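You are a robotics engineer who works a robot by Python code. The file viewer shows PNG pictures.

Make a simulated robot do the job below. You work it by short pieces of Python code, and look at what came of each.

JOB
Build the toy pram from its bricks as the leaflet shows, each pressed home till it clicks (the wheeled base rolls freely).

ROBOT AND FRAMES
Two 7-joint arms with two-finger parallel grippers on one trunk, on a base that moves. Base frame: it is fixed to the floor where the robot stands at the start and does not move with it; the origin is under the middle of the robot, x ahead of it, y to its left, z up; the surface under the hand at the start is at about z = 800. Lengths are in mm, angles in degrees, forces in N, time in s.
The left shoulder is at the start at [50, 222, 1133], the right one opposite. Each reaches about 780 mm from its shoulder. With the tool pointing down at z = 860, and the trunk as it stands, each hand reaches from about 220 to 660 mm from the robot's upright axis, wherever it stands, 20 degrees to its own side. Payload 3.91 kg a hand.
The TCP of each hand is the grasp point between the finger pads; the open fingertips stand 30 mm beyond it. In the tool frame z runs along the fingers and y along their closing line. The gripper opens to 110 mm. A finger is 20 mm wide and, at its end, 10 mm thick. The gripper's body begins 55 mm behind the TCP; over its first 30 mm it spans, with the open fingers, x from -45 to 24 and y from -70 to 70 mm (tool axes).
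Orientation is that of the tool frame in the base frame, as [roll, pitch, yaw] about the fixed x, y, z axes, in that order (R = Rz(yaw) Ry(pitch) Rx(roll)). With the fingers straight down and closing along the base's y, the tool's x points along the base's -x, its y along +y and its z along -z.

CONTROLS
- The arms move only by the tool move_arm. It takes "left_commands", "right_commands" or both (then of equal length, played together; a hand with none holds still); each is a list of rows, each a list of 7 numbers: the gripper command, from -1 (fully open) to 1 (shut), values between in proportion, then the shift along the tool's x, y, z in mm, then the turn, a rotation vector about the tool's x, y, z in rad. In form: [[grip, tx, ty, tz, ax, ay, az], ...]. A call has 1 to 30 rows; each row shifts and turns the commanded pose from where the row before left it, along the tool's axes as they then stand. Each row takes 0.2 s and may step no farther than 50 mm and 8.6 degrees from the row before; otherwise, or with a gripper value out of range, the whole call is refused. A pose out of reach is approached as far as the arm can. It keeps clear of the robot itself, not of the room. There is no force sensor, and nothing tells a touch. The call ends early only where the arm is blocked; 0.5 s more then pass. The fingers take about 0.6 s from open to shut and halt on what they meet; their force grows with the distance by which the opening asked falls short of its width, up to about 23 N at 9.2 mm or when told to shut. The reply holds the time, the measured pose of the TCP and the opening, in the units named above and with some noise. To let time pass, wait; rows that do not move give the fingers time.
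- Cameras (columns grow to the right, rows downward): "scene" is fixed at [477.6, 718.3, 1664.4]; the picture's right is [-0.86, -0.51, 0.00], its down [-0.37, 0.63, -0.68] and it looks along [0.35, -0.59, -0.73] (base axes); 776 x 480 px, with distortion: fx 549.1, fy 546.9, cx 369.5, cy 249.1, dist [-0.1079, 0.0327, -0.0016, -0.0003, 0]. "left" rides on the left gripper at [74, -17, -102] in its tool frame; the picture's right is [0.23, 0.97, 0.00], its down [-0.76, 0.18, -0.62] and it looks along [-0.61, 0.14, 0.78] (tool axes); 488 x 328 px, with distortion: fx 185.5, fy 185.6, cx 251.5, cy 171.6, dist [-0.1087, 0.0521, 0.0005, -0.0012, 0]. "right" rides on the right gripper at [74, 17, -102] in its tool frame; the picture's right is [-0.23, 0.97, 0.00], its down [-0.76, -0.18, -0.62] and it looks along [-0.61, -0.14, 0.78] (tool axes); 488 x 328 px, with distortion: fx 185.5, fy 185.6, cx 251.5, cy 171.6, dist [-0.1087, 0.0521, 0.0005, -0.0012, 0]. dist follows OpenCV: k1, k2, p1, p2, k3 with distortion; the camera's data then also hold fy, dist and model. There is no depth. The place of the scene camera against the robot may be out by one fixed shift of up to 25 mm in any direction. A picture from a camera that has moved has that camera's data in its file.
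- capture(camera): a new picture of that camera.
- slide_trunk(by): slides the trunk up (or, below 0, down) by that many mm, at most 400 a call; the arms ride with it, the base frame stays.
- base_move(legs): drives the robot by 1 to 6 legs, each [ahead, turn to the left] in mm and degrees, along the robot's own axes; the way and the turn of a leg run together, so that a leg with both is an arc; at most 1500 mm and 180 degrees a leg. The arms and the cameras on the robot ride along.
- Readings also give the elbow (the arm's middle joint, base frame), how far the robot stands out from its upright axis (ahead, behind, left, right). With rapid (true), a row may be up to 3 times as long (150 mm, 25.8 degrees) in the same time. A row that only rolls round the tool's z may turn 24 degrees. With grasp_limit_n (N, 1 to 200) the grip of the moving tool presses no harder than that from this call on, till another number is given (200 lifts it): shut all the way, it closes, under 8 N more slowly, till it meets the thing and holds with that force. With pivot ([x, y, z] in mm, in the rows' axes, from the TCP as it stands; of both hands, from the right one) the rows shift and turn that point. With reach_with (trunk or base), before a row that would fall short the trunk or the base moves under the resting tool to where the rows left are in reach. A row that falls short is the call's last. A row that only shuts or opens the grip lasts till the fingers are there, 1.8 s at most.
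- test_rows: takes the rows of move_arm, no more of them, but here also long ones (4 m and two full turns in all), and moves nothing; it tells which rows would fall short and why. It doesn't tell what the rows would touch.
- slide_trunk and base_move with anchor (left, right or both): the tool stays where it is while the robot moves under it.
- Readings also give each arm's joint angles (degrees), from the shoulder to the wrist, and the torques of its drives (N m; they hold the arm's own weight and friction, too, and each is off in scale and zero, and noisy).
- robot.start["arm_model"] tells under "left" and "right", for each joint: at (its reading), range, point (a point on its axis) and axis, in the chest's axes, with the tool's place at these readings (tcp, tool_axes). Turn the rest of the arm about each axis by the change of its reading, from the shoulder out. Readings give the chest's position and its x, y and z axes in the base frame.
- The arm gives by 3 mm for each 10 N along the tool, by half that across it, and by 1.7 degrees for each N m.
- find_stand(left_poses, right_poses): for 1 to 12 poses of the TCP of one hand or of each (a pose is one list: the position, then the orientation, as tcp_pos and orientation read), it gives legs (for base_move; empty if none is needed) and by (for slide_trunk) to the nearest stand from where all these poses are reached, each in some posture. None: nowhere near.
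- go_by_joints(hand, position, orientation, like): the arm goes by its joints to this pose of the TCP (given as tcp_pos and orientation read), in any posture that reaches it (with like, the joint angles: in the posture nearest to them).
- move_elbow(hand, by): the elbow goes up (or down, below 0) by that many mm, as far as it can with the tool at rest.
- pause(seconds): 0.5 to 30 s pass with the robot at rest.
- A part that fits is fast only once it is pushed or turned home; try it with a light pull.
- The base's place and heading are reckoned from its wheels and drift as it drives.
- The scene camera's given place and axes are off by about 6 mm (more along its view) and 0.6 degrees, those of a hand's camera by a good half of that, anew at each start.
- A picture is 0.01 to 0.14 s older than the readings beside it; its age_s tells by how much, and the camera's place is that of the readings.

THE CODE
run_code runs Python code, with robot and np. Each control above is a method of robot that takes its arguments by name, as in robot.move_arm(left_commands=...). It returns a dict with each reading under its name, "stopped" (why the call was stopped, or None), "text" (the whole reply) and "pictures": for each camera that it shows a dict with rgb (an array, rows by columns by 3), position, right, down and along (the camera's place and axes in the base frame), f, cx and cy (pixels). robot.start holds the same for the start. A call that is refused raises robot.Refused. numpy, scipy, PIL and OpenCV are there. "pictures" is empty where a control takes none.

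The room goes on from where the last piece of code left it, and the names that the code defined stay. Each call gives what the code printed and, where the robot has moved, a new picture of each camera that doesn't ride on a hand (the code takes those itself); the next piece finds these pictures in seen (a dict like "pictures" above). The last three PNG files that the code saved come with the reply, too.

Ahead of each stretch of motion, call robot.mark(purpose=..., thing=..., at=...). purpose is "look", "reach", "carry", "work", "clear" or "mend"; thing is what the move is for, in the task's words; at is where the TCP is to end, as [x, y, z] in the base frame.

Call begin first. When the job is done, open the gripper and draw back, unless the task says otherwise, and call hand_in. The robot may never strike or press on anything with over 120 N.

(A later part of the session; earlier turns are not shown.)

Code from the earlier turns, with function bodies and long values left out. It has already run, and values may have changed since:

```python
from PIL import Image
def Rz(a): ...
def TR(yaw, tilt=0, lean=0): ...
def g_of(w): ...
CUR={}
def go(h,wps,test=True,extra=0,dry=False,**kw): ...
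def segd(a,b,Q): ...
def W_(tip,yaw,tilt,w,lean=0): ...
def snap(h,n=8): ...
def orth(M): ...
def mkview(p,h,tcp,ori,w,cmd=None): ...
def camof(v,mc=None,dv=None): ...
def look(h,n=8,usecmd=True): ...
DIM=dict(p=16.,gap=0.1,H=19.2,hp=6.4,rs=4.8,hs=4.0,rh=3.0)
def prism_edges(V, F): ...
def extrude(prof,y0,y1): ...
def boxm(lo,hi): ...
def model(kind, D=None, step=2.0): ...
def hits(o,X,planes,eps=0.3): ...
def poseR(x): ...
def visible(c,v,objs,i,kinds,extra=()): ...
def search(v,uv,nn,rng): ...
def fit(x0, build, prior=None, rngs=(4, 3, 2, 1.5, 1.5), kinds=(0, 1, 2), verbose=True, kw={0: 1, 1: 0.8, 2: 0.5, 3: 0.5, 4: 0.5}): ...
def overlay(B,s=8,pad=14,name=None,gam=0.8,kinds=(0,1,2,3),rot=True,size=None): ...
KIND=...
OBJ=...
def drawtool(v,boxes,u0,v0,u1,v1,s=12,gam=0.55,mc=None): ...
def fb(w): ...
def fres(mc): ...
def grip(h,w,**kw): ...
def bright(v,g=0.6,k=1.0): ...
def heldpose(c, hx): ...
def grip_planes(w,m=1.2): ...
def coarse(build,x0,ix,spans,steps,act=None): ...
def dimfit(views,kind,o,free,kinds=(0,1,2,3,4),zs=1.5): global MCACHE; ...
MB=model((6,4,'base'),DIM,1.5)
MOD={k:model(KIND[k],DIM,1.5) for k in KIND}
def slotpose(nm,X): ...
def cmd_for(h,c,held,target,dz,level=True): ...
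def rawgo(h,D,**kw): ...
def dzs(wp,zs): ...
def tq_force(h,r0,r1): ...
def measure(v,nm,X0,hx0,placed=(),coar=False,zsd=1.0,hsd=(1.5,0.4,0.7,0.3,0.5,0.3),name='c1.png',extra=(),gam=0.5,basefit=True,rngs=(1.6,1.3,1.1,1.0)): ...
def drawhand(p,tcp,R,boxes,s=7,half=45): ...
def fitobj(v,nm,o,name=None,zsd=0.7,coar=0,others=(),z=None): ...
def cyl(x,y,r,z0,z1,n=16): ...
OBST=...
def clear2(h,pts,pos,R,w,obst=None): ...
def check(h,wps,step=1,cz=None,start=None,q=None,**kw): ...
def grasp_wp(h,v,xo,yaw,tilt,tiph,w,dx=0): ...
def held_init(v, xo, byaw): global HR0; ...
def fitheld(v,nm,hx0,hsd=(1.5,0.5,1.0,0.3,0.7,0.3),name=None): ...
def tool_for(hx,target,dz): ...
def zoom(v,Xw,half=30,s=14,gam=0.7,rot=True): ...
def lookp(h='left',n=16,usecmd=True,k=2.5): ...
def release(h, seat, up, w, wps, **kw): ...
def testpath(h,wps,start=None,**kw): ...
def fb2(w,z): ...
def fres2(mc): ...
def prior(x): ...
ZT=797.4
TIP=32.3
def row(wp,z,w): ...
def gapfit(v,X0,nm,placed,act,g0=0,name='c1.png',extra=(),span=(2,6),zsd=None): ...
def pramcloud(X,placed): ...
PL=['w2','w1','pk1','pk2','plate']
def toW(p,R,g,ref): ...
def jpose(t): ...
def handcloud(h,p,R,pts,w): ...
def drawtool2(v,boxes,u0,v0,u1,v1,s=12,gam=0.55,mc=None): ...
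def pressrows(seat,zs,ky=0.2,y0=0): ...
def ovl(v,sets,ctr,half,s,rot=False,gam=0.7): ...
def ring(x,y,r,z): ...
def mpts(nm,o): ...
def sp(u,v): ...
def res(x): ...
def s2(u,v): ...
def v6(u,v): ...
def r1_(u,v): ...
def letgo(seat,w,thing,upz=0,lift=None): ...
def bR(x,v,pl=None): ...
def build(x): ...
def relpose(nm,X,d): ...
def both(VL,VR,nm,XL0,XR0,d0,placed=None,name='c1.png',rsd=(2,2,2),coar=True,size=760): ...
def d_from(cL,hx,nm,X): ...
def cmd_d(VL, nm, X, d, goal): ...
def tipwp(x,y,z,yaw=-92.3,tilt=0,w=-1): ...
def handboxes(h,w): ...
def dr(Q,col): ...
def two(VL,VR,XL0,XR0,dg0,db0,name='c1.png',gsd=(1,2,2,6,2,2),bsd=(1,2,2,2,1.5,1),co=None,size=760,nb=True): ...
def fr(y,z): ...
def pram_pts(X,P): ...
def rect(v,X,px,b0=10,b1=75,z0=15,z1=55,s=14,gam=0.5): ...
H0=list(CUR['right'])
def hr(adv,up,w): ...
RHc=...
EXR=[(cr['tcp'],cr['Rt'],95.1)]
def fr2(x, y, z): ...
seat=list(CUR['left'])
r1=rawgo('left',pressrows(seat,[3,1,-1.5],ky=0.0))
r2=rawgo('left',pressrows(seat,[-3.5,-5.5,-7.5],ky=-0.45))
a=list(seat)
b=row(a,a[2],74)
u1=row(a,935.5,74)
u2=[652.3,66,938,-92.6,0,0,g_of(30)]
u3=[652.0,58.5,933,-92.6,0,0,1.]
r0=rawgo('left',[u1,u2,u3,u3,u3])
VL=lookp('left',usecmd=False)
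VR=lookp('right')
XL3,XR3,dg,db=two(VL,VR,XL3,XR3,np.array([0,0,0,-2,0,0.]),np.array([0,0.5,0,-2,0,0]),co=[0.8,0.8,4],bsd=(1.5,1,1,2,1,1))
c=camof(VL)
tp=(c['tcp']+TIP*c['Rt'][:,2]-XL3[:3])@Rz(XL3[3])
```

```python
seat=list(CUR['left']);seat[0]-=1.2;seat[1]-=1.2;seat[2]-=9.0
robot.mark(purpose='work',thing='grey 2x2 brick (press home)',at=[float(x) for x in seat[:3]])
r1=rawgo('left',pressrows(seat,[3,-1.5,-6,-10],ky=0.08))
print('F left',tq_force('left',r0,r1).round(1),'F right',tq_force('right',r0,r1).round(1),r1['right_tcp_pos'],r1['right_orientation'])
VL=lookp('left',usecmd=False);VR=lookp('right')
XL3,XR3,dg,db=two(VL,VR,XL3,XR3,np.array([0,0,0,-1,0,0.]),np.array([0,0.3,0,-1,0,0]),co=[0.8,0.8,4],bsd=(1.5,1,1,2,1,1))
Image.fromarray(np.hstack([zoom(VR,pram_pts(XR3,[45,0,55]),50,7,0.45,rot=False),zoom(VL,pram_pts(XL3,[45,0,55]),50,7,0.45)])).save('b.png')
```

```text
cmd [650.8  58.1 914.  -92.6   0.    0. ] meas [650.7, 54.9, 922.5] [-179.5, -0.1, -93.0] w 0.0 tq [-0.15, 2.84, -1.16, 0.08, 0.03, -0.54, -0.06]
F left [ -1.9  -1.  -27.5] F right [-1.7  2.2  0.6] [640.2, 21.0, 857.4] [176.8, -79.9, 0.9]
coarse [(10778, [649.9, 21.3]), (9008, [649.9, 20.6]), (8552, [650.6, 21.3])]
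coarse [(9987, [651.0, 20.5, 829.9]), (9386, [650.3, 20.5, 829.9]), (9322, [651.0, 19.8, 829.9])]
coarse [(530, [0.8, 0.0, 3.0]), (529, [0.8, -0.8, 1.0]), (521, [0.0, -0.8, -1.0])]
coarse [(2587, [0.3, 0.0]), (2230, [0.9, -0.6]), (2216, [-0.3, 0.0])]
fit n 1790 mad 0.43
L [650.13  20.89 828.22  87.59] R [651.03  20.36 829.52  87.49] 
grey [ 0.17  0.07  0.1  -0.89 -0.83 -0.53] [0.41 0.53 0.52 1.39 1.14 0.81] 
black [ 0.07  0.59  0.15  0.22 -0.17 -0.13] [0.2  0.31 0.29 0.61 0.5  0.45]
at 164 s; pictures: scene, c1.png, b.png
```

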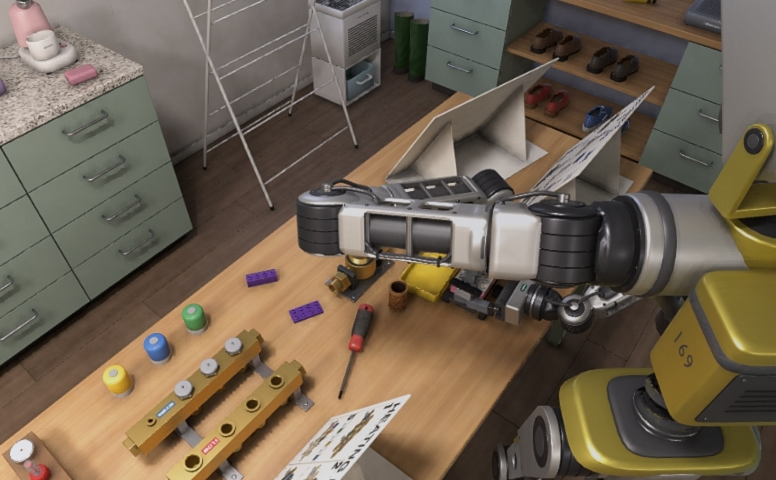

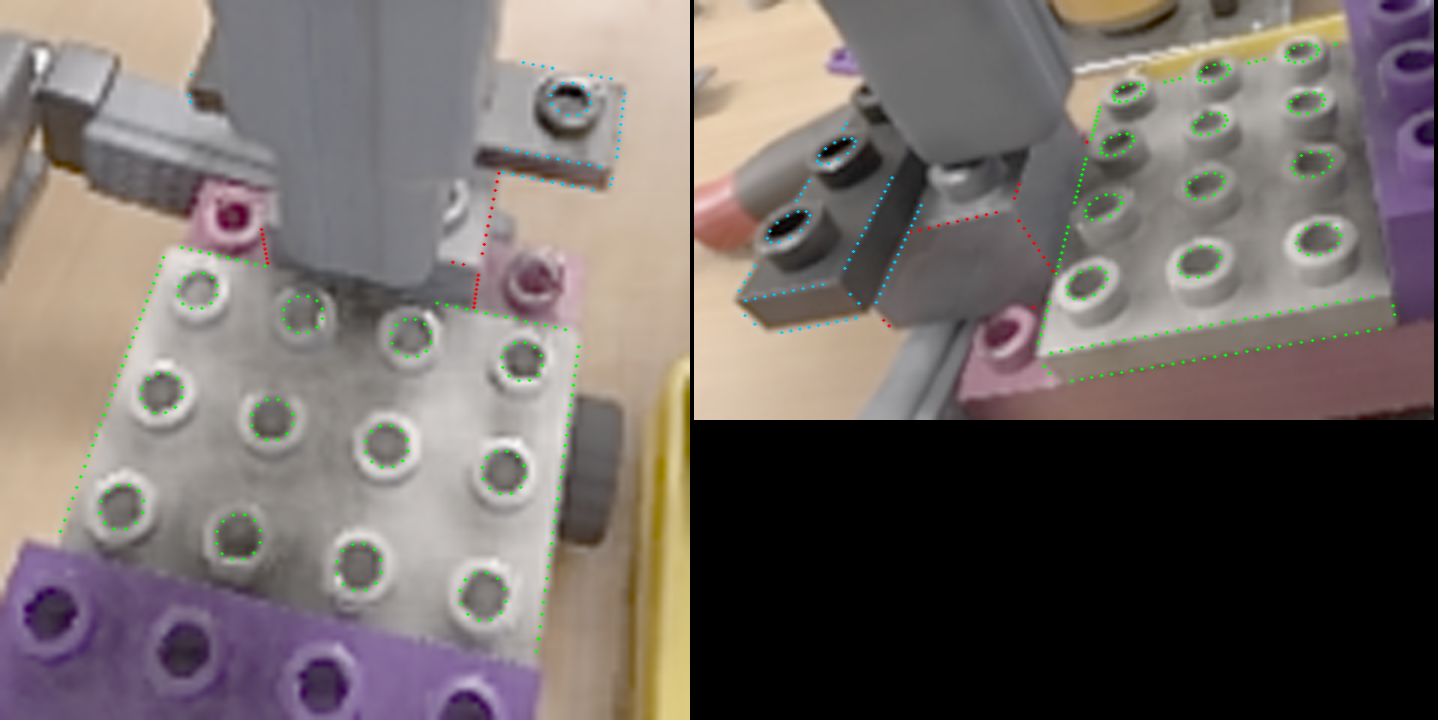

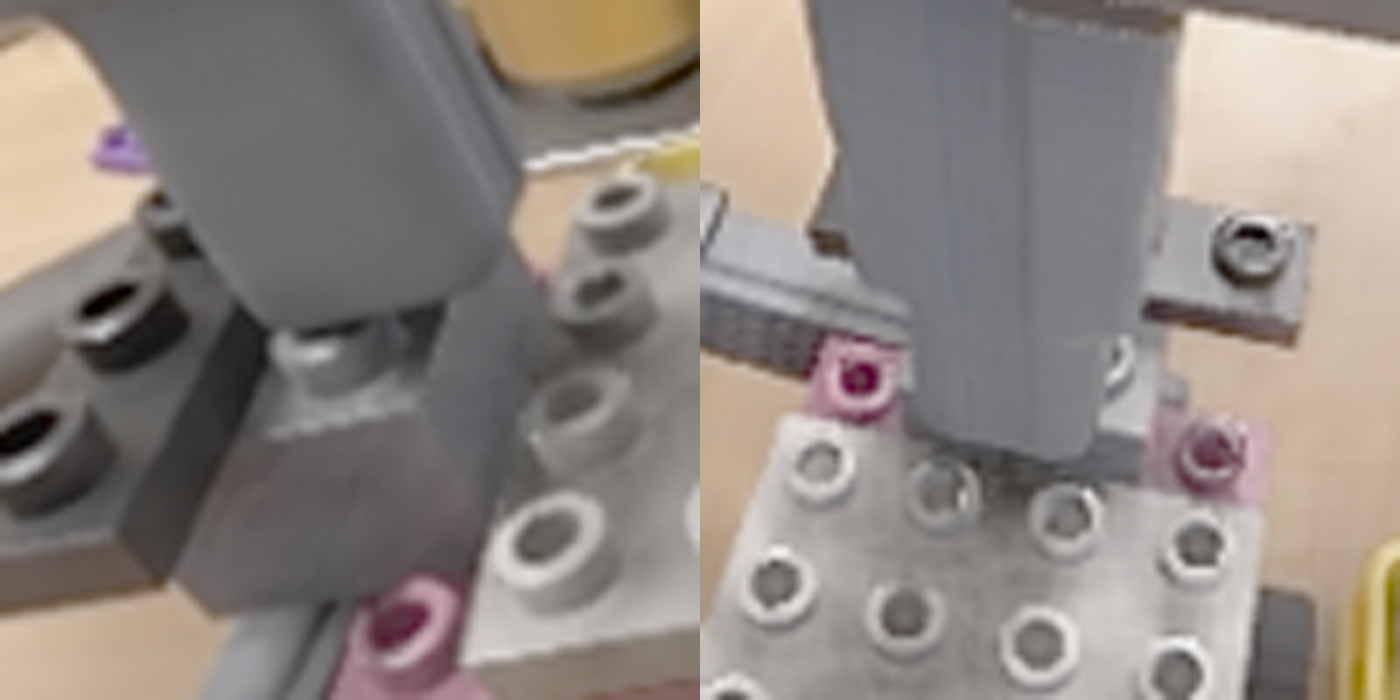

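```python
PL.append('black');XP=np.array([650.2,21.1,828.1,87.5]);XRr=XR3.copy();OBST['PRAM']=pramcloud(XP,PL);OBST['RH']=RHc+TR(*H0[3:6])[:,2]*3
o=OBJ['slope'];ts=-8
up=row(seat,seat[2]+20,-1)
wps=[seat,up,W_([748,108,940],-80,-2,50),W_([880,175,945],-62,-6,80),W_([1010,203,895],-46,ts,80),tipwp(o[0],o[1],ZT+36,o[2],ts,80)]
q=check('left',wps[1:]+[tipwp(o[0],o[1],ZT+5,o[2],ts,80)],1,start=seat);testpath('left',wps+[tipwp(o[0],o[1],ZT+5,o[2],ts,80)])
```

```text
[651.  58. 946. -93.  -0.] [  59.   77.  -81.  139. -111.   81.   31.] e 0.0 elb [ 792.  305. 1186.] [('PRAM', 19), ('RH', 43)]
[687.  77. 962. -88.  -1.] [  61.   86.  -79.  139. -106.   78.   25.] e 0.0 elb [ 781.  345. 1212.] [('PRAM', 35), ('RH', 65)]
[726.  97. 968. -83.  -1.] [  61.   95.  -79.  135. -102.   74.   19.] e 0.0 elb [ 764.  378. 1233.] [('PRAM', 44), ('dirty', 78)]
[765. 118. 971. -78.  -2.] [ 62. 101. -80. 130. -99.  71.  14.] e 0.0 elb [ 749.  401. 1248.] [('PRAM', 69), ('tap', 77)]
[803. 141. 973. -72.  -4.] [ 62. 105. -81. 125. -95.  67.   8.] e 0.0 elb [ 735.  418. 1258.] [('tap', 62), ('dirty', 83)]
[842. 163. 974. -67.  -5.] [ 63. 108. -82. 118. -92.  65.   4.] e 0.0 elb [ 727.  426. 1263.] [('tap', 77), ('dirty', 88)]
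[883. 179. 975. -61.  -6.] [ 63. 107. -83. 109. -88.  64.   0.] e 0.0 elb [ 727.  426. 1261.] [('tap', 65), ('dirty', 107)]
[925. 191. 967. -56.  -7.] [ 63. 105. -84.  99. -86.  63.  -2.] e 0.0 elb [ 736.  416. 1254.] [('tap', 62), ('screw', 126)]
[965. 200. 950. -51.  -8.] [ 63. 100. -85.  87. -83.  61.  -5.] e 0.0 elb [ 750.  400. 1243.] [('tap', 62), ('manif', 125)]
[1003.  206.  928.  -46.   -8.] [ 62.  94. -87.  74. -80.  58.  -8.] e 0.0 elb [ 766.  376. 1228.] [('tap', 70), ('block', 116)]
[1036.  208.  898.  -43.   -8.] [ 59.  86. -88.  59. -74.  57. -14.] e 0.0 elb [ 781.  343. 1206.] [('tap', 89), ('green', 105)]
[1050.  209.  857.  -42.   -8.] [ 54.  78. -88.  46. -68.  53. -20.] e 0.0 elb [ 789.  312. 1179.] [('green', 92), ('tap', 97)]
[1050.  209.  834.  -42.   -8.] [ 51.  74. -88.  42. -64.  52. -23.] e 0.0 elb [ 790.  300. 1165.] [('green', 88), ('tap', 92)]
14 every row is in reach
at 164 s; pictures: scene
```

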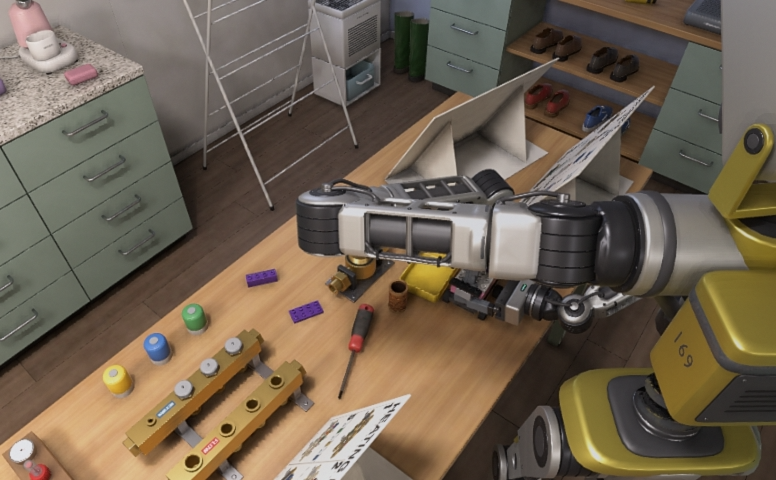

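```python
robot.mark(purpose='reach',thing='purple slope brick',at=[float(x) for x in tipwp(o[0],o[1],ZT+5,o[2],ts,80)[:3]])
r=go('left',wps)
print(r['left_tcp_pos'],r['left_orientation'],r['left_joint angles'],r['chest position'],r['right_tcp_pos'],r['right_grip_width'],np.round(CUR['left'],1))
VP=lookp('left');VR=lookp('right',n=24)
xo=fitobj(VP,'slope',OBJ['slope'],'a.png',coar=3)
def one(v,X0,nms,name='c1.png',rot=False,extra=(),size=1300,gam=0.45,fix=None):
    # pose of the named parts against their slots, from one view
    placed=[p for p in PL if p not in nms]
    def build(x):
        objs=[(MB,x[:3]-[0,0,10],Rz(x[3]))]+[(MOD[p],)+slotpose(p,x) for p in placed]+[(MOD[p],)+relpose(p,x,x[4+6*i:10+6*i]) for i,p in enumerate(nms)]
        return [(v,camof(v),objs,list(range(1,len(objs))),extra)]
    x0=coarse(build,np.r_[X0,np.zeros(6*len(nms))],[0,1,2],[1.4,2.1,1.4],[.7,.7,.7])
    x,sd=fit(x0,build,lambda x:x[4:]/np.tile([0.3,1,2,3,1,0.5],len(nms)),rngs=(1.6,1.3,1.1,1.0))
    print('pram',x[:4].round(2))
    for i,p in enumerate(nms): print(p,x[4+6*i:10+6*i].round(2),sd[4+6*i:10+6*i].round(2))
    if name: overlay(build(x),size=size,name=name,kinds=(0,1,2,4),gam=gam,rot=rot,pad=10)
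    return x
x=one(VR,XRr,['grey','black','purple'],name='b.png');VRh=VR
Image.fromarray(zoom(VR,pram_pts(x[:4],[50,10,55]),55,9,0.45,rot=False)).save('c.png')
```

```text
[1050.3, 207.0, 866.2] [-179.6, -8.0, -42.1] [54.5, 78.7, -87.0, 48.6, -70.3, 54.3, -18.0] [289.3, 159.8, 1229.1] [640.2, 21.6, 857.6] 95.3 [1049.9  209.3  865.4  -42.1   -8.     0.    -0.5]
coarse [(4404, [1053.2, 207.2, -42.1]), (4111, [1053.2, 206.2, -42.1]), (4032, [1053.2, 207.2, -44.1])]
fit n 271 mad 0.54
slope [1053.22  206.97  796.82  -43.09] [0.19 0.12 0.48 0.31]
coarse [(17566, [651.0, 21.1, 829.5]), (17083, [650.3, 21.1, 830.2]), (15399, [649.6, 21.1, 830.2])]
fit n 1131 mad 0.46
pram [650.61  20.87 829.85  87.57]
grey [-0.    0.39  0.21  0.66 -0.22  0.01] [0.29 0.44 0.34 1.05 0.42 0.4 ]
black [-0.05 -0.25  0.32  1.66 -0.31 -0.31] [0.28 0.34 0.21 0.66 0.26 0.35]
purple [ 0.07  0.28 -0.35  0.33 -0.42 -0.07] [0.22 0.19 0.21 0.39 0.2  0.18]
at 168 s; pictures: scene, a.png, b.png, c.png
```

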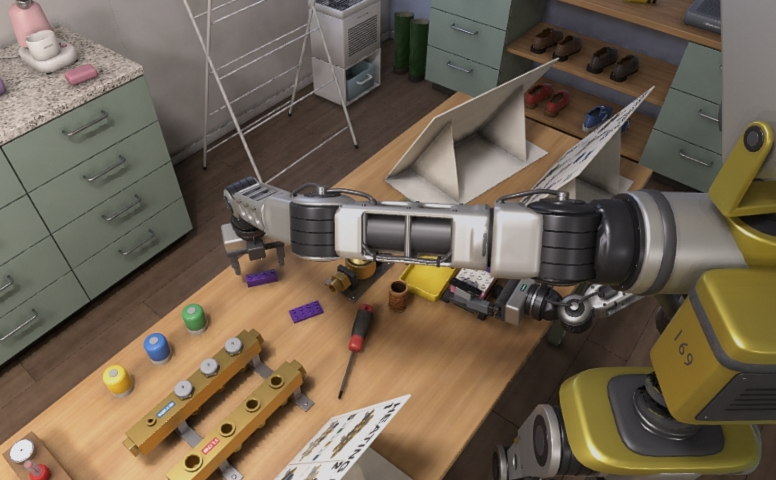

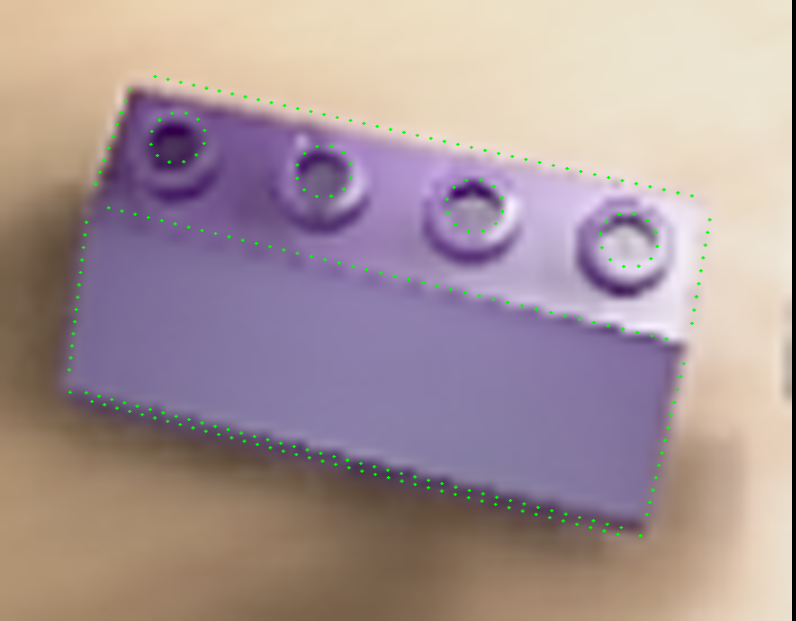

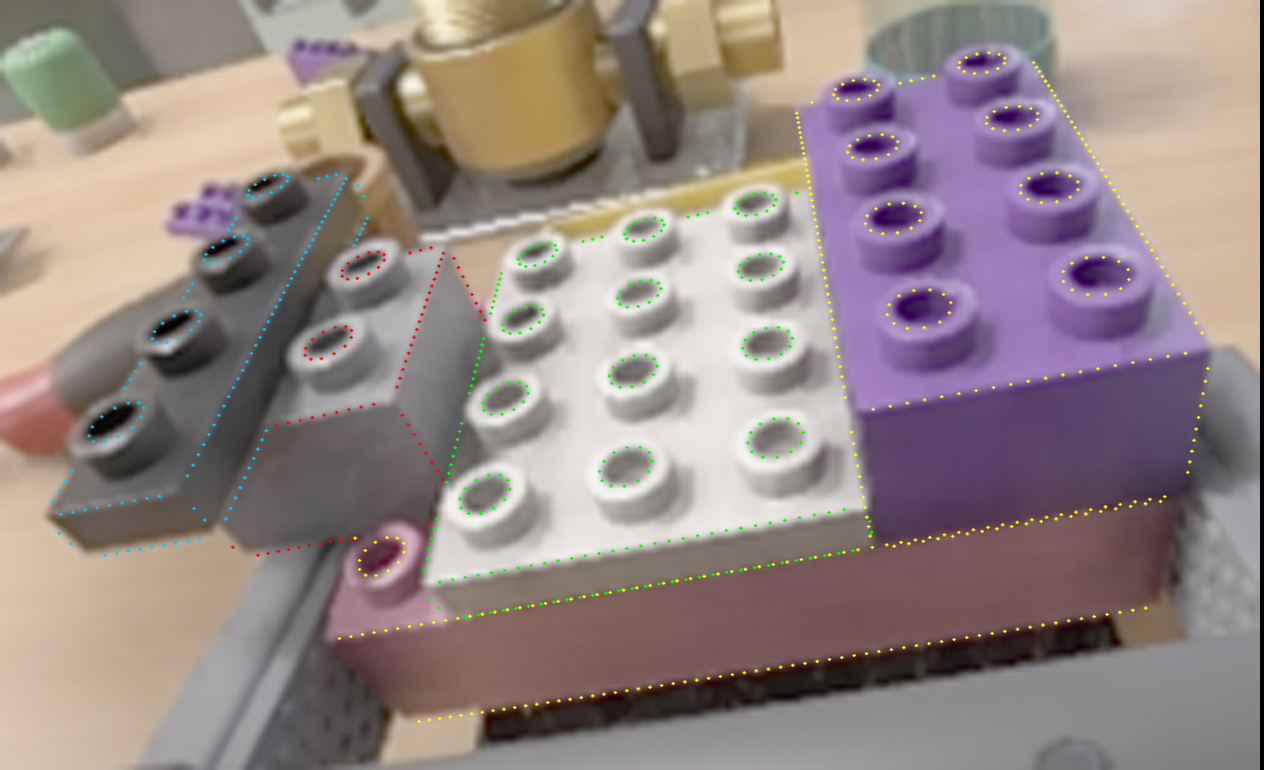

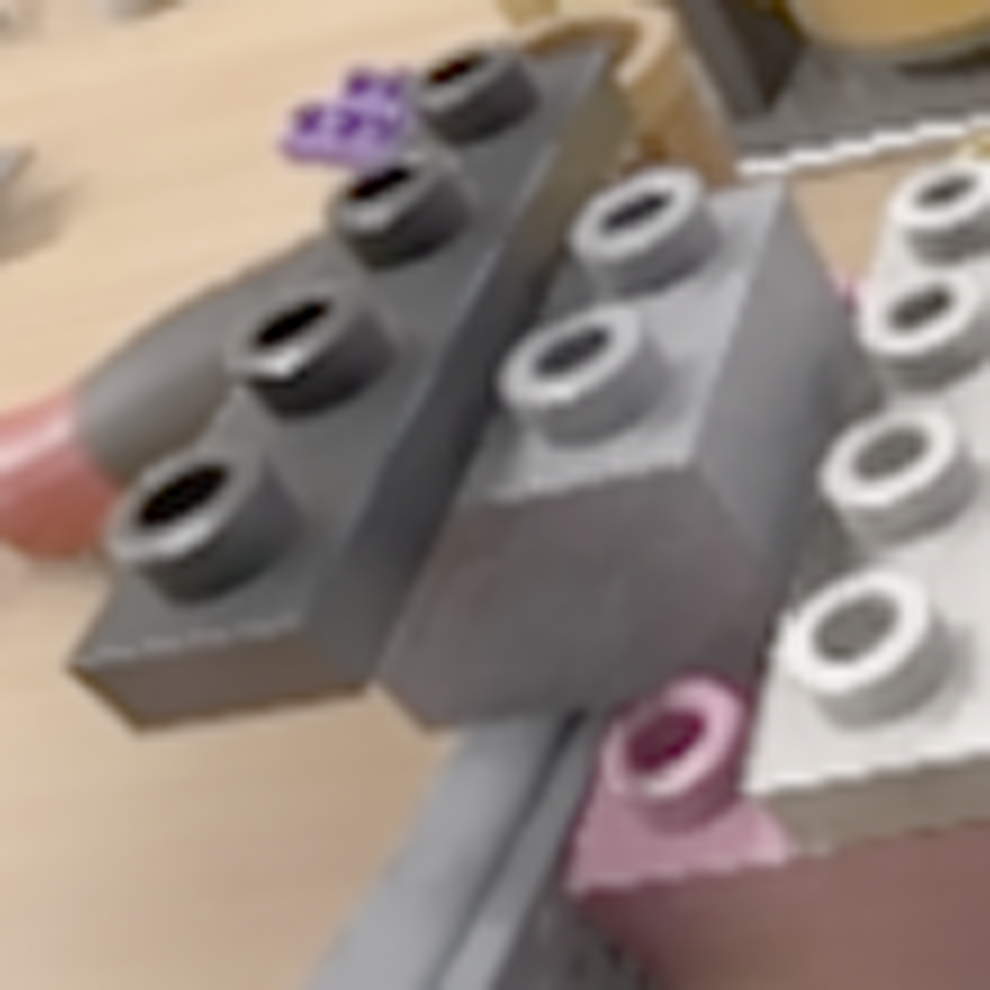

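```python
xo[3]=-42.5
gw=grasp_wp('left',VP,xo,-42.5,ts,6.5,80,dx=0.3);print(np.round(gw,1))
robot.mark(purpose='reach',thing='purple slope brick',at=[float(x) for x in gw[:3]])
r=go('left',[gw],vmax=14);print(r['left_tcp_pos'])
r=grip('left',-1);print(r['left_grip_width'],r['left_tcp_pos'],r['left_orientation'])
VP3=lookp('left',usecmd=False)
xo3=fitobj(VP3,'slope',[xo[0],xo[1],xo[3]],None,coar=3,z=796.9)
hx0=held_init(VP3,xo3,xo3[3]);hxs=fitheld(VP3,'slope',hx0,hsd=(1.5,0.7,0.8,0.5,0.7,0.5),name='a.png')
c=camof(VP3);print('tip rel brick',(c['tcp']+TIP*c['Rt'][:,2]-xo3[:3])@Rz(xo3[3]))
hov=tool_for(hxs,slotpose('slope',XP),14);print(np.round(hov,1))
cur=list(CUR['left'])
wps=[row(cur,cur[2]+25,-1),W_([1000,198,900],-47,ts,-1),W_([880,175,950],-62,ts,-1),W_([745,70,945],-82,ts,-1),row(hov,hov[2]+18,-1),hov]
q=check('left',wps,1);testpath('left',wps)
```

```text
[1049.7  211.   832.   -42.6   -8.     0.    -0.5]
[1049.8, 208.9, 833.9]
63.0 [1049.7, 208.7, 833.9] [-179.6, -7.8, -42.5]
coarse [(3426, [1052.2, 207.0, -42.5]), (3426, [1052.2, 207.0, -40.5]), (3308, [1051.2, 207.0, -40.5])]
fit n 234 mad 0.54
slope [1051.45  207.01  795.86  -42.86] [0.26 0.22 0.54 0.29]
fit n 233 mad 0.48
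held [-4.14  0.07 39.87  0.06 -0.2   0.01] [0.28 0.23 0.45 0.42 0.55 0.31] from [-3.04  0.3  38.15  0.    0.    0.  ]
tip rel brick [2.2  0.69 6.22]
[649.   -9.4 941.5 -92.5  -8.1  -0.1   1. ]
[1050.  211.  854.  -43.   -8.] [ 52.  77. -86.  45. -68.  53. -21.] e 0.0 elb [ 788.  311. 1177.] [('green', 97), ('tap', 100)]
[1034.  208.  894.  -44.   -8.] [ 56.  85. -85.  59. -74.  56. -14.] e 0.0 elb [ 781.  342. 1205.] [('tap', 110), ('manif', 124)]
[1004.  202.  925.  -46.   -8.] [ 57.  93. -83.  74. -79.  58.  -8.] e 0.0 elb [ 768.  372. 1228.] [('tap', 90), ('block', 126)]
[968. 196. 949. -50.  -8.] [ 58.  99. -81.  87. -83.  59.  -4.] e 0.0 elb [ 753.  396. 1247.] [('tap', 75), ('manif', 137)]
[929. 190. 968. -55.  -8.] [ 58. 105. -80.  98. -85.  60.  -2.] e 0.0 elb [ 737.  414. 1262.] [('tap', 77), ('screw', 142)]
[888. 181. 979. -61.  -8.] [ 58. 109. -79. 109. -87.  60.  -0.] e 0.0 elb [ 724.  427. 1273.] [('tap', 70), ('dirty', 131)]
[848. 164. 979. -66.  -8.] [ 58. 110. -79. 117. -90.  60.   2.] e 0.0 elb [ 721.  430. 1276.] [('tap', 71), ('dirty', 104)]
[813. 137. 978. -72.  -8.] [ 58. 107. -78. 124. -94.  61.   7.] e 0.0 elb [ 730.  422. 1269.] [('tap', 59), ('dirty', 88)]
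[781. 108. 977. -77.  -8.] [ 58. 102. -76. 128. -98.  64.  12.] e 0.0 elb [ 745.  406. 1256.] [('tap', 70), ('dirty', 86)]
[749.  78. 975. -81.  -8.] [  58.   96.  -75.  132. -102.   68.   17.] e 0.0 elb [ 762.  382. 1238.] [('PRAM', 63), ('dirty', 85)]
[716.  49. 973. -85.  -8.] [  59.   88.  -75.  134. -105.   72.   22.] e 0.0 elb [ 778.  352. 1218.] [('PRAM', 50), ('RH', 82)]
[683.  21. 970. -89.  -8.] [  60.   79.  -75.  135. -108.   77.   28.] e 0.0 elb [ 791.  312. 1195.] [('PRAM', 51), ('RH', 81)]
[651.  -8. 962. -92.  -8.] [  60.   69.  -76.  134. -111.   80.   32.] e 0.0 elb [ 797.  268. 1172.] [('PRAM', 40), ('RH', 53)]
[649.  -9. 941. -92.  -8.] [  58.   68.  -78.  132. -115.   78.   32.] e 0.0 elb [ 795.  265. 1163.] [('PRAM', 19), ('RH', 36)]
14 every row is in reach
at 170 s; pictures: scene, a.png
```

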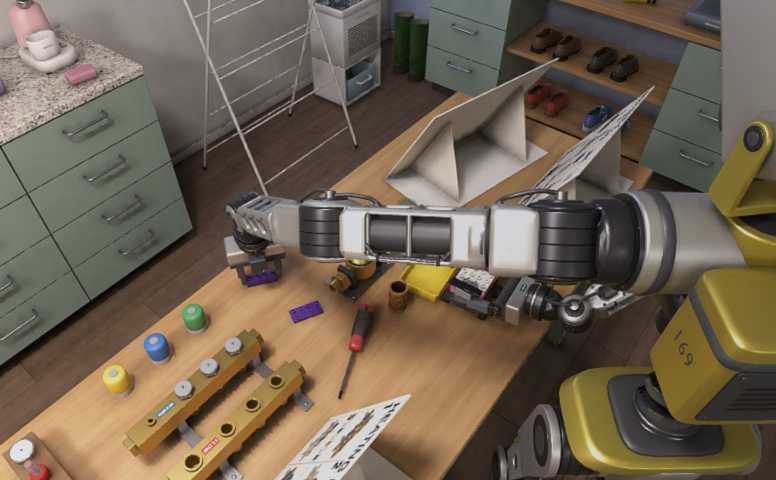

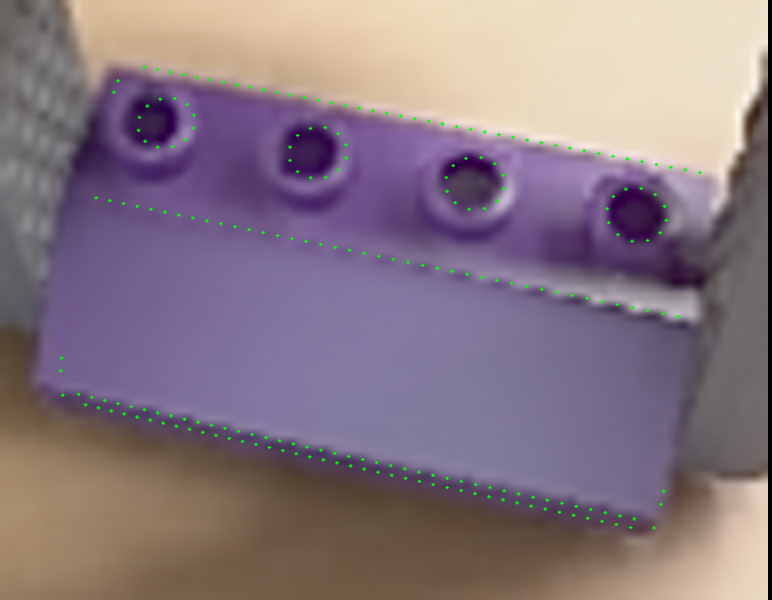

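```python
print(KIND['slope'],DIM)
c=camof(VP3)
def build(x): return [(VP3,c,[(MOD['slope'],x[:3],Rz(x[3]))],[0],())]
x0=coarse(build,np.array([1052.5,206.5,798,-42.5]),[0,1,2],[3,3,3],[.75,.75,1])
x,sd=fit(x0,build,None,rngs=(1.5,1.2,1.0));print(x,sd)
overlay(build(x),size=900,name='a.png',kinds=(0,1,2,4),gam=0.6,pad=8)
```

```text
(2, 4, 's') {'p': 16.0, 'gap': 0.05, 'H': 19.2, 'hp': 6.4, 'rs': 4.6, 'hs': 3.9, 'rh': 2.9, 'hb': 10}
coarse [(3739, [1051.0, 207.2, 795.0]), (3546, [1051.0, 206.5, 795.0]), (3500, [1051.8, 207.2, 796.0])]
fit n 236 mad 0.35
[1050.4   208.15  792.24  -42.13] [0.25 0.21 0.5  0.22]
at 170 s; pictures: a.png
```

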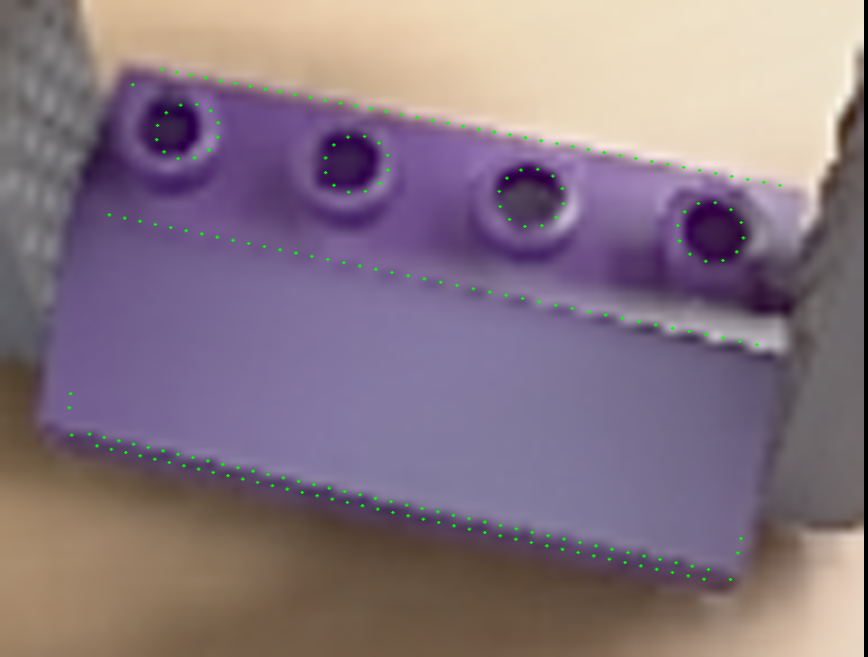

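```python
ims=[]
for lip in [3.5,5,6.4]:
    m=model((2,4,'s'),dict(DIM,lip=lip));m['kinds']=MOD['slope'].get('kinds',(0,1,2))
    for v in [VP3,VP]:
        c=camof(v)
        def build(x): return [(v,c,[(m,x[:3],Rz(x[3]))],[0],())]
        x0=coarse(build,np.array([1052.5,206.5,798,-42.3]),[0,1,2],[3,3,2],[.75,.75,1])
        x,sd=fit(x0,build,None,rngs=(1.5,1.2,1.0));print(lip,x,sd)
        if v is VP3: ims.append(overlay(build(x),size=520,kinds=(0,1,2,4),gam=0.6,pad=8))
print(MOD['slope'].get('kinds'))
H=max(len(a) for a in ims);Image.fromarray(np.hstack([np.pad(t,((0,H-len(t)),(0,0),(0,0))) for t in ims])).save('a.png')
```

```text
coarse [(3536, [1052.5, 206.5, 798.0]), (3511, [1051.8, 206.5, 797.0]), (3496, [1051.8, 207.2, 796.0])]
fit n 234 mad 0.34
3.5 [1050.41  208.19  792.2   -42.13] [0.25 0.23 0.51 0.22]
coarse [(4552, [1053.2, 207.2, 796.0]), (4450, [1052.5, 207.2, 796.0]), (4448, [1053.2, 207.2, 797.0])]
fit n 274 mad 0.4
3.5 [1050.83  207.04  790.7   -41.97] [0.32 0.14 0.72 0.24]
coarse [(3784, [1052.5, 206.5, 798.0]), (3695, [1051.8, 206.5, 797.0]), (3683, [1051.8, 206.5, 796.0])]
fit n 236 mad 0.36
5 [1051.07  207.43  794.15  -42.01] [0.27 0.25 0.52 0.21]
coarse [(4586, [1053.2, 207.2, 796.0]), (4469, [1053.2, 207.2, 797.0]), (4461, [1053.2, 206.5, 796.0])]
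fit n 270 mad 0.39
5 [1052.14  206.99  793.31  -41.9 ] [0.22 0.12 0.57 0.25]
coarse [(3908, [1052.5, 206.5, 798.0]), (3852, [1052.5, 206.5, 797.0]), (3825, [1051.8, 206.5, 796.0])]
fit n 241 mad 0.31
6.4 [1051.73  206.84  795.88  -41.95] [0.23 0.19 0.48 0.2 ]
coarse [(4577, [1053.2, 207.2, 796.0]), (4562, [1053.2, 206.5, 796.0]), (4499, [1053.2, 206.5, 797.0])]
fit n 261 mad 0.32
6.4 [1052.72  206.88  794.31  -41.7 ] [0.22 0.1  0.53 0.24]
(0, 1, 2, 3, 4)
at 170 s; pictures: a.png
```

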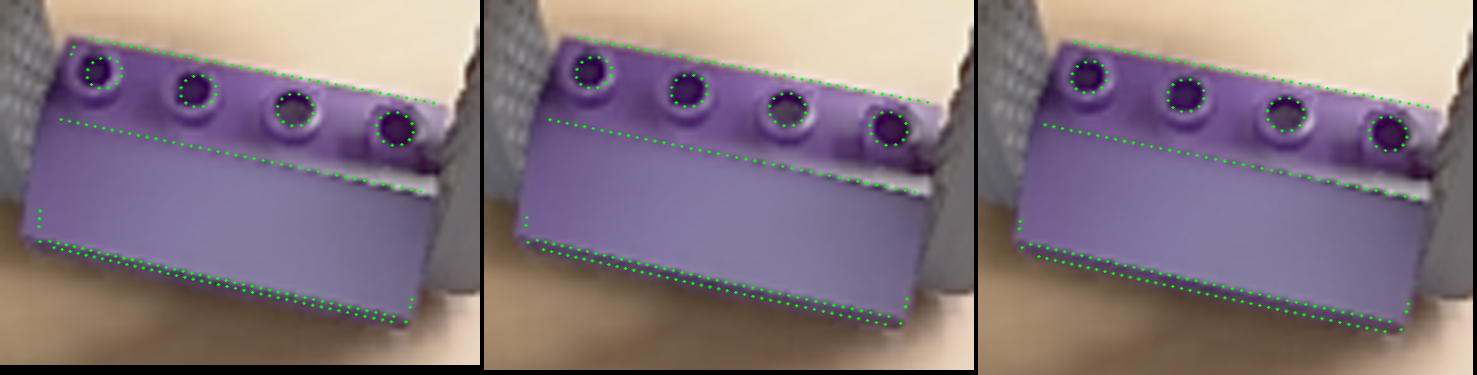

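```python
m=model((2,4,'s'),dict(DIM,lip=6.4));m['kinds']=(0,1,2,3,4);MOD['slope']=m
xo3=fitobj(VP3,'slope',[1052.2,206.6,-42.0],None,z=797.0,zsd=0.5)
hx0=held_init(VP3,xo3,xo3[3]);hxs=fitheld(VP3,'slope',hx0,hsd=(1.5,0.7,0.6,0.5,0.7,0.5))
hov=tool_for(hxs,slotpose('slope',XP),13);print(np.round(hov,1))
wps=[row(cur,cur[2]+25,-1),W_([1000,198,900],-47,ts,-1),W_([880,175,950],-62,ts,-1),W_([745,70,945],-82,ts,-1),row(hov,hov[2]+18,-1),hov]
robot.mark(purpose='carry',thing='purple slope brick',at=[float(x) for x in hov[:3]])
r=go('left',wps);print(r['left_tcp_pos'],r['left_orientation'],r['left_grip_width'],r['left_joint angles'],r['right_tcp_pos'])
VL=lookp('left');VR=lookp('right')
X,hx,cL=measure(VL,'slope',XP,hxs,placed=PL,coar=3,basefit=False,extra=EXR,name=None,hsd=(1.5,0.7,0.6,0.5,0.7,0.5))
d0=d_from(cL,hx,'slope',X);print(d0)
XL,XRr,d=both(VL,VR,'slope',X,XRr,d0,rsd=(1,1,1))
```

```text
fit n 242 mad 0.28
slope [1051.95  206.67  796.61  -41.96] [0.18 0.15 0.35 0.21]
fit n 241 mad 0.29
held [-2.46  0.49 37.85  0.09  0.35 -0.31] [0.23 0.22 0.36 0.41 0.54 0.29] from [-2.34  0.3  37.49  0.    0.    0.  ]
[649.4  -8.4 938.2 -92.8  -7.5  -0.    1. ]
[648.2, -10.1, 937.7] [-179.8, -7.2, -93.0] 63.0 [60.7, 67.1, -81.6, 131.8, -115.1, 77.7, 32.8] [640.3, 21.7, 857.6]
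coarse [(6662, [650.0, 21.6, 87.5]), (6452, [650.0, 22.3, 87.5]), (6172, [650.7, 21.6, 87.5])]
fit n 650 mad 0.26
pram [650.13  21.38 828.62  88.17] [0.1  0.14 0.3  0.16] held [-2.15  0.65 37.68  0.09  0.79 -0.43] [0.21 0.19 0.34 0.4  0.53 0.27]
[-0.73 -1.75 12.95 -0.27 -0.17 -0.65]
coarse [(10735, [650.2, 21.5]), (9838, [649.5, 21.5]), (9570, [650.9, 21.5])]
coarse [(14021, [650.3, 21.1, 830.2]), (13563, [651.0, 21.1, 829.5]), (13215, [649.6, 20.4, 830.9])]
fit n 1608 mad 0.43
L [650.1   21.48 828.46  88.12] R [650.58  20.83 829.87  87.21] 
offset [-0.67 -2.2  13.74 -0.59  0.28 -0.27] [0.28 0.19 0.3  0.54 0.55 0.2 ]
at 173 s; pictures: scene, c1.png
```

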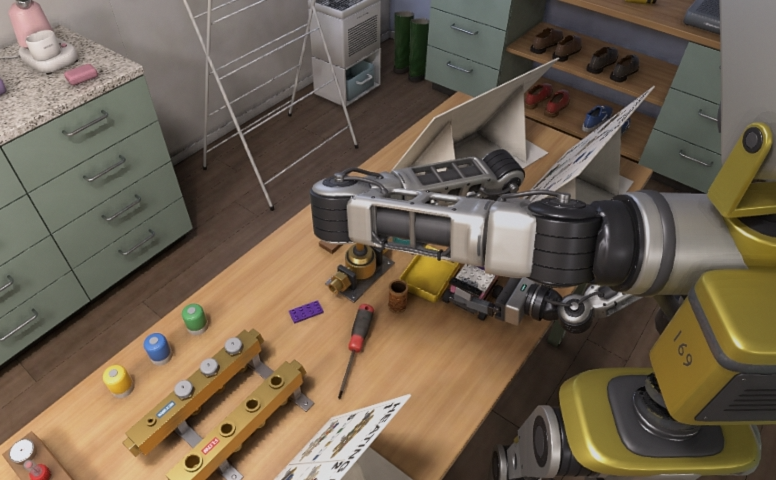

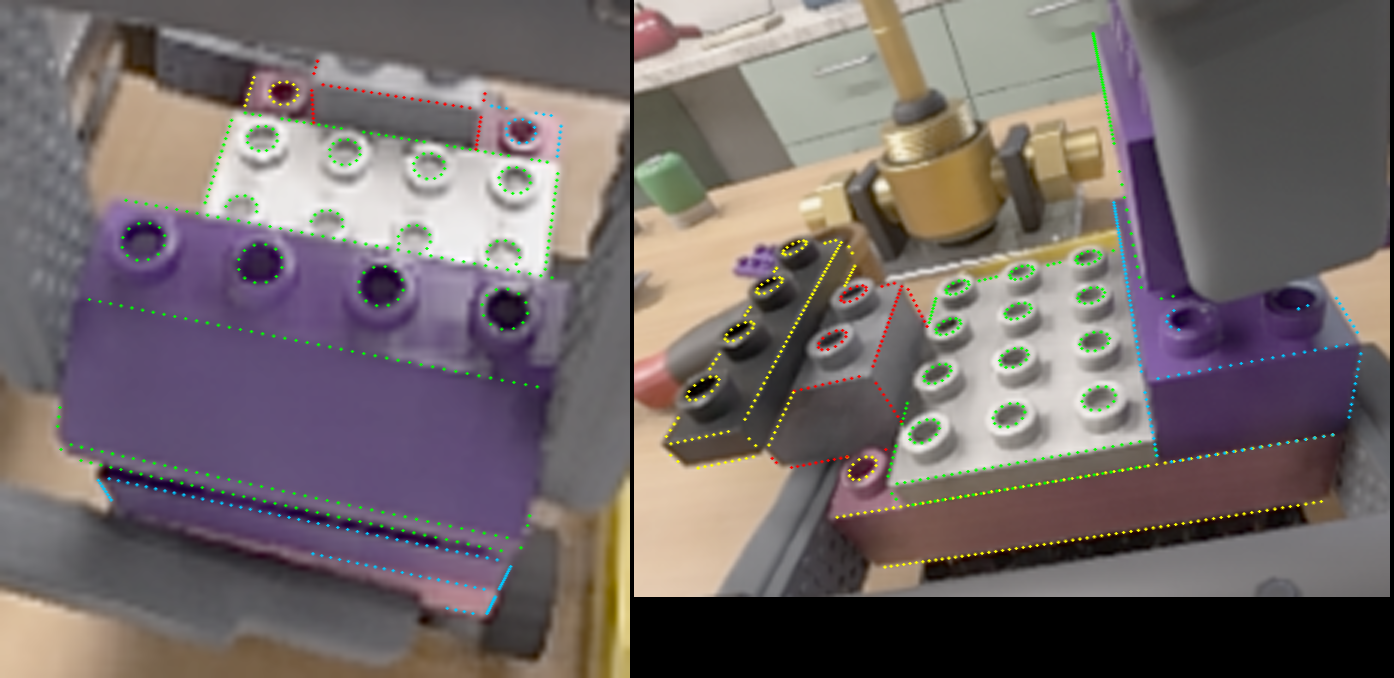

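```python
wp=cmd_d(VL,'slope',XL,np.array([-0.7,-2.05,13.4,-0.4,0.1,-0.35]),[0,0,5.2]);print(np.round(wp,2))
r0=rawgo('left',dzs(wp,[3,0]))
VL=lookp('left');VR=lookp('right')
XL,XRr,d=both(VL,VR,'slope',XL,XRr,np.array([0,0,5.2,0,0,0]),rsd=(1,1,1))
X,hx,cL=measure(VL,'slope',XL,hx,placed=PL,basefit=False,extra=EXR,name=None,hsd=(1.5,0.7,0.6,0.5,0.7,0.5));print(d_from(cL,hx,'slope',X))
```

```text
brick minus slot [-0.7  -2.05 13.4 ] rot needed [ 0.4  -0.1   0.35]
[650.07  -6.58 930.07 -92.48  -7.13   0.04   1.  ]
cmd [650.1  -6.6 930.1 -92.5  -7.1   0. ] meas [650.9, -9.2, 929.5] [-179.6, -7.3, -92.5] w 63.0 tq [6.85, 2.63, 4.83, 1.88, -0.18, -0.16, 0.0]
coarse [(10309, [650.9, 21.6]), (10283, [650.2, 21.6]), (9921, [650.9, 20.9])]
coarse [(12829, [650.6, 20.8, 829.9]), (12675, [649.9, 20.8, 830.6]), (12279, [649.9, 20.1, 830.6])]
fit n 1522 mad 0.39
L [650.31  21.24 828.24  88.1 ] R [650.65  20.88 829.89  87.51] 
offset [0.71 0.08 5.35 0.1  0.27 0.16] [0.28 0.19 0.41 0.54 0.66 0.3 ]
fit n 658 mad 0.26
pram [650.31  21.19 828.31  88.13] [0.09 0.13 0.26 0.15] held [-2.06  0.65 37.54  0.    0.98 -0.45] [0.21 0.19 0.36 0.4  0.52 0.28]
[ 0.67  0.29  4.64 -0.36 -0.18 -0.16]
at 174 s; pictures: scene, c1.png
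```

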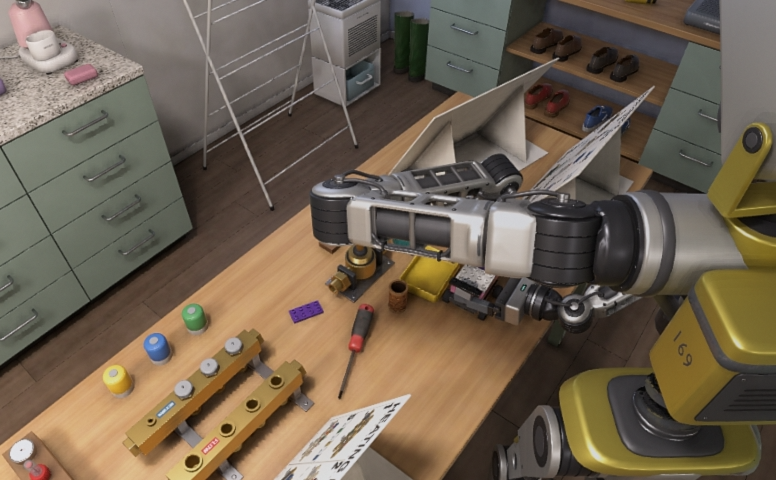

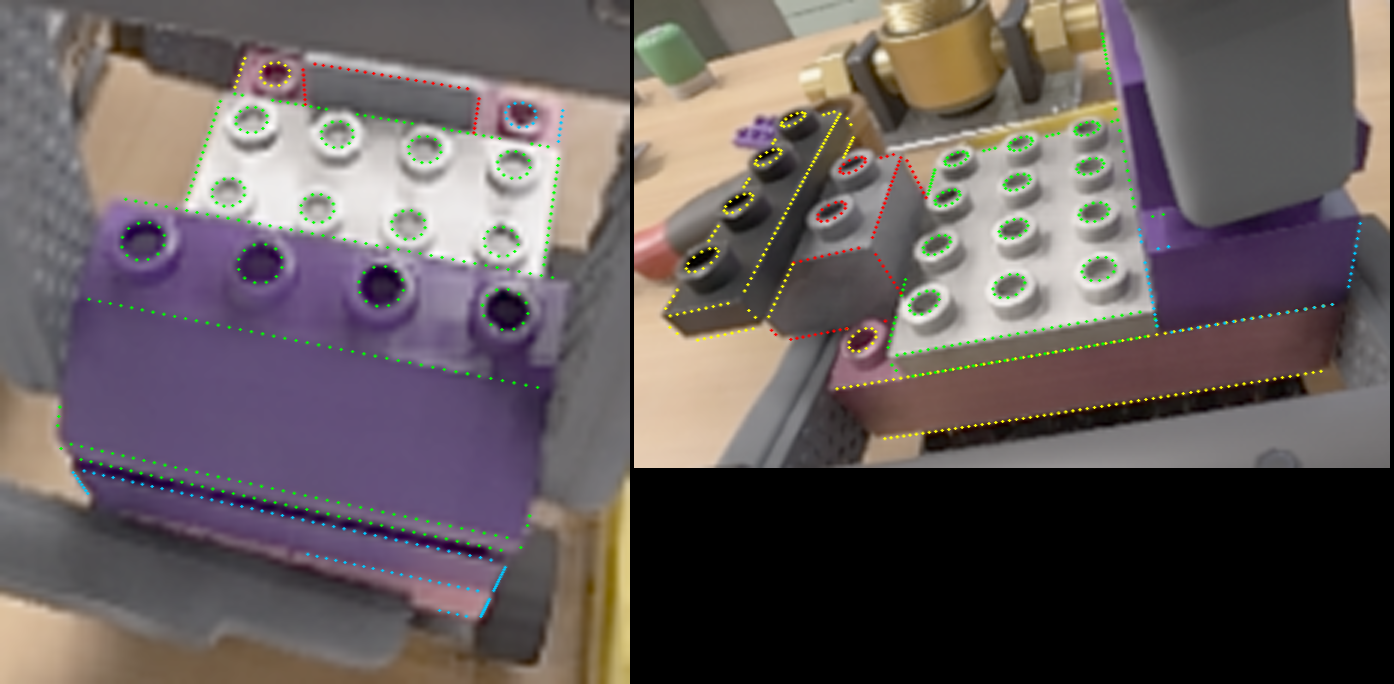

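```python
seat=list(CUR['left']);seat[0]-=0.65;seat[1]-=0.15;seat[2]-=5.1
robot.mark(purpose='work',thing='purple slope brick (press home)',at=[float(x) for x in seat[:3]])
r1=rawgo('left',pressrows(seat,[3.3,0,-5,-10,-14],ky=0.17))
print('F left',tq_force('left',r0,r1).round(1),'F right',tq_force('right',r0,r1).round(1),r1['right_tcp_pos'],r1['right_orientation'])
VL=lookp('left',usecmd=False);VR=lookp('right')
XL2,XR2,d=both(VL,VR,'slope',XL,XRr,np.array([0,0,0.8,0,0,0]),rsd=(2,2,1))
Image.fromarray(np.hstack([zoom(VR,pram_pts(XR2,[-32,32,59]),50,7,0.45,rot=False),zoom(VL,pram_pts(XL2,[-48,0,59]),50,7,0.45)])).save('b.png')
c=camof(VL);print('tip in pram frame',(c['tcp']+TIP*c['Rt'][:,2]-XL2[:3])@Rz(XL2[3]))
```

```text
cmd [649.4  -4.4 911.  -92.5  -7.1   0. ] meas [650.0, -9.2, 921.0] [-179.5, -7.7, -92.6] w 63.2 tq [1.52, 2.91, -0.25, -0.09, 0.33, 0.03, 0.01]
F left [ -0.2   0.9 -18.1] F right [-4.   1.   2.8] [640.2, 21.4, 857.5] [179.5, -80.0, -1.7]
coarse [(8211, [649.7, 22.0]), (7872, [649.7, 21.3]), (7545, [650.4, 22.0])]
coarse [(12824, [650.6, 20.9, 829.9]), (12013, [649.9, 20.2, 830.6]), (11718, [649.9, 20.9, 830.6])]
fit n 1414 mad 0.42
L [649.79  21.3  828.29  88.02] R [650.53  20.77 829.89  87.44] 
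offset [ 0.69 -0.42  3.32 -0.71 -0.08 -0.18] [0.33 0.26 0.46 0.68 0.79 0.39]
tip in pram frame [-34.14  -1.35  61.72]
at 175 s; pictures: scene, c1.png, b.png
```

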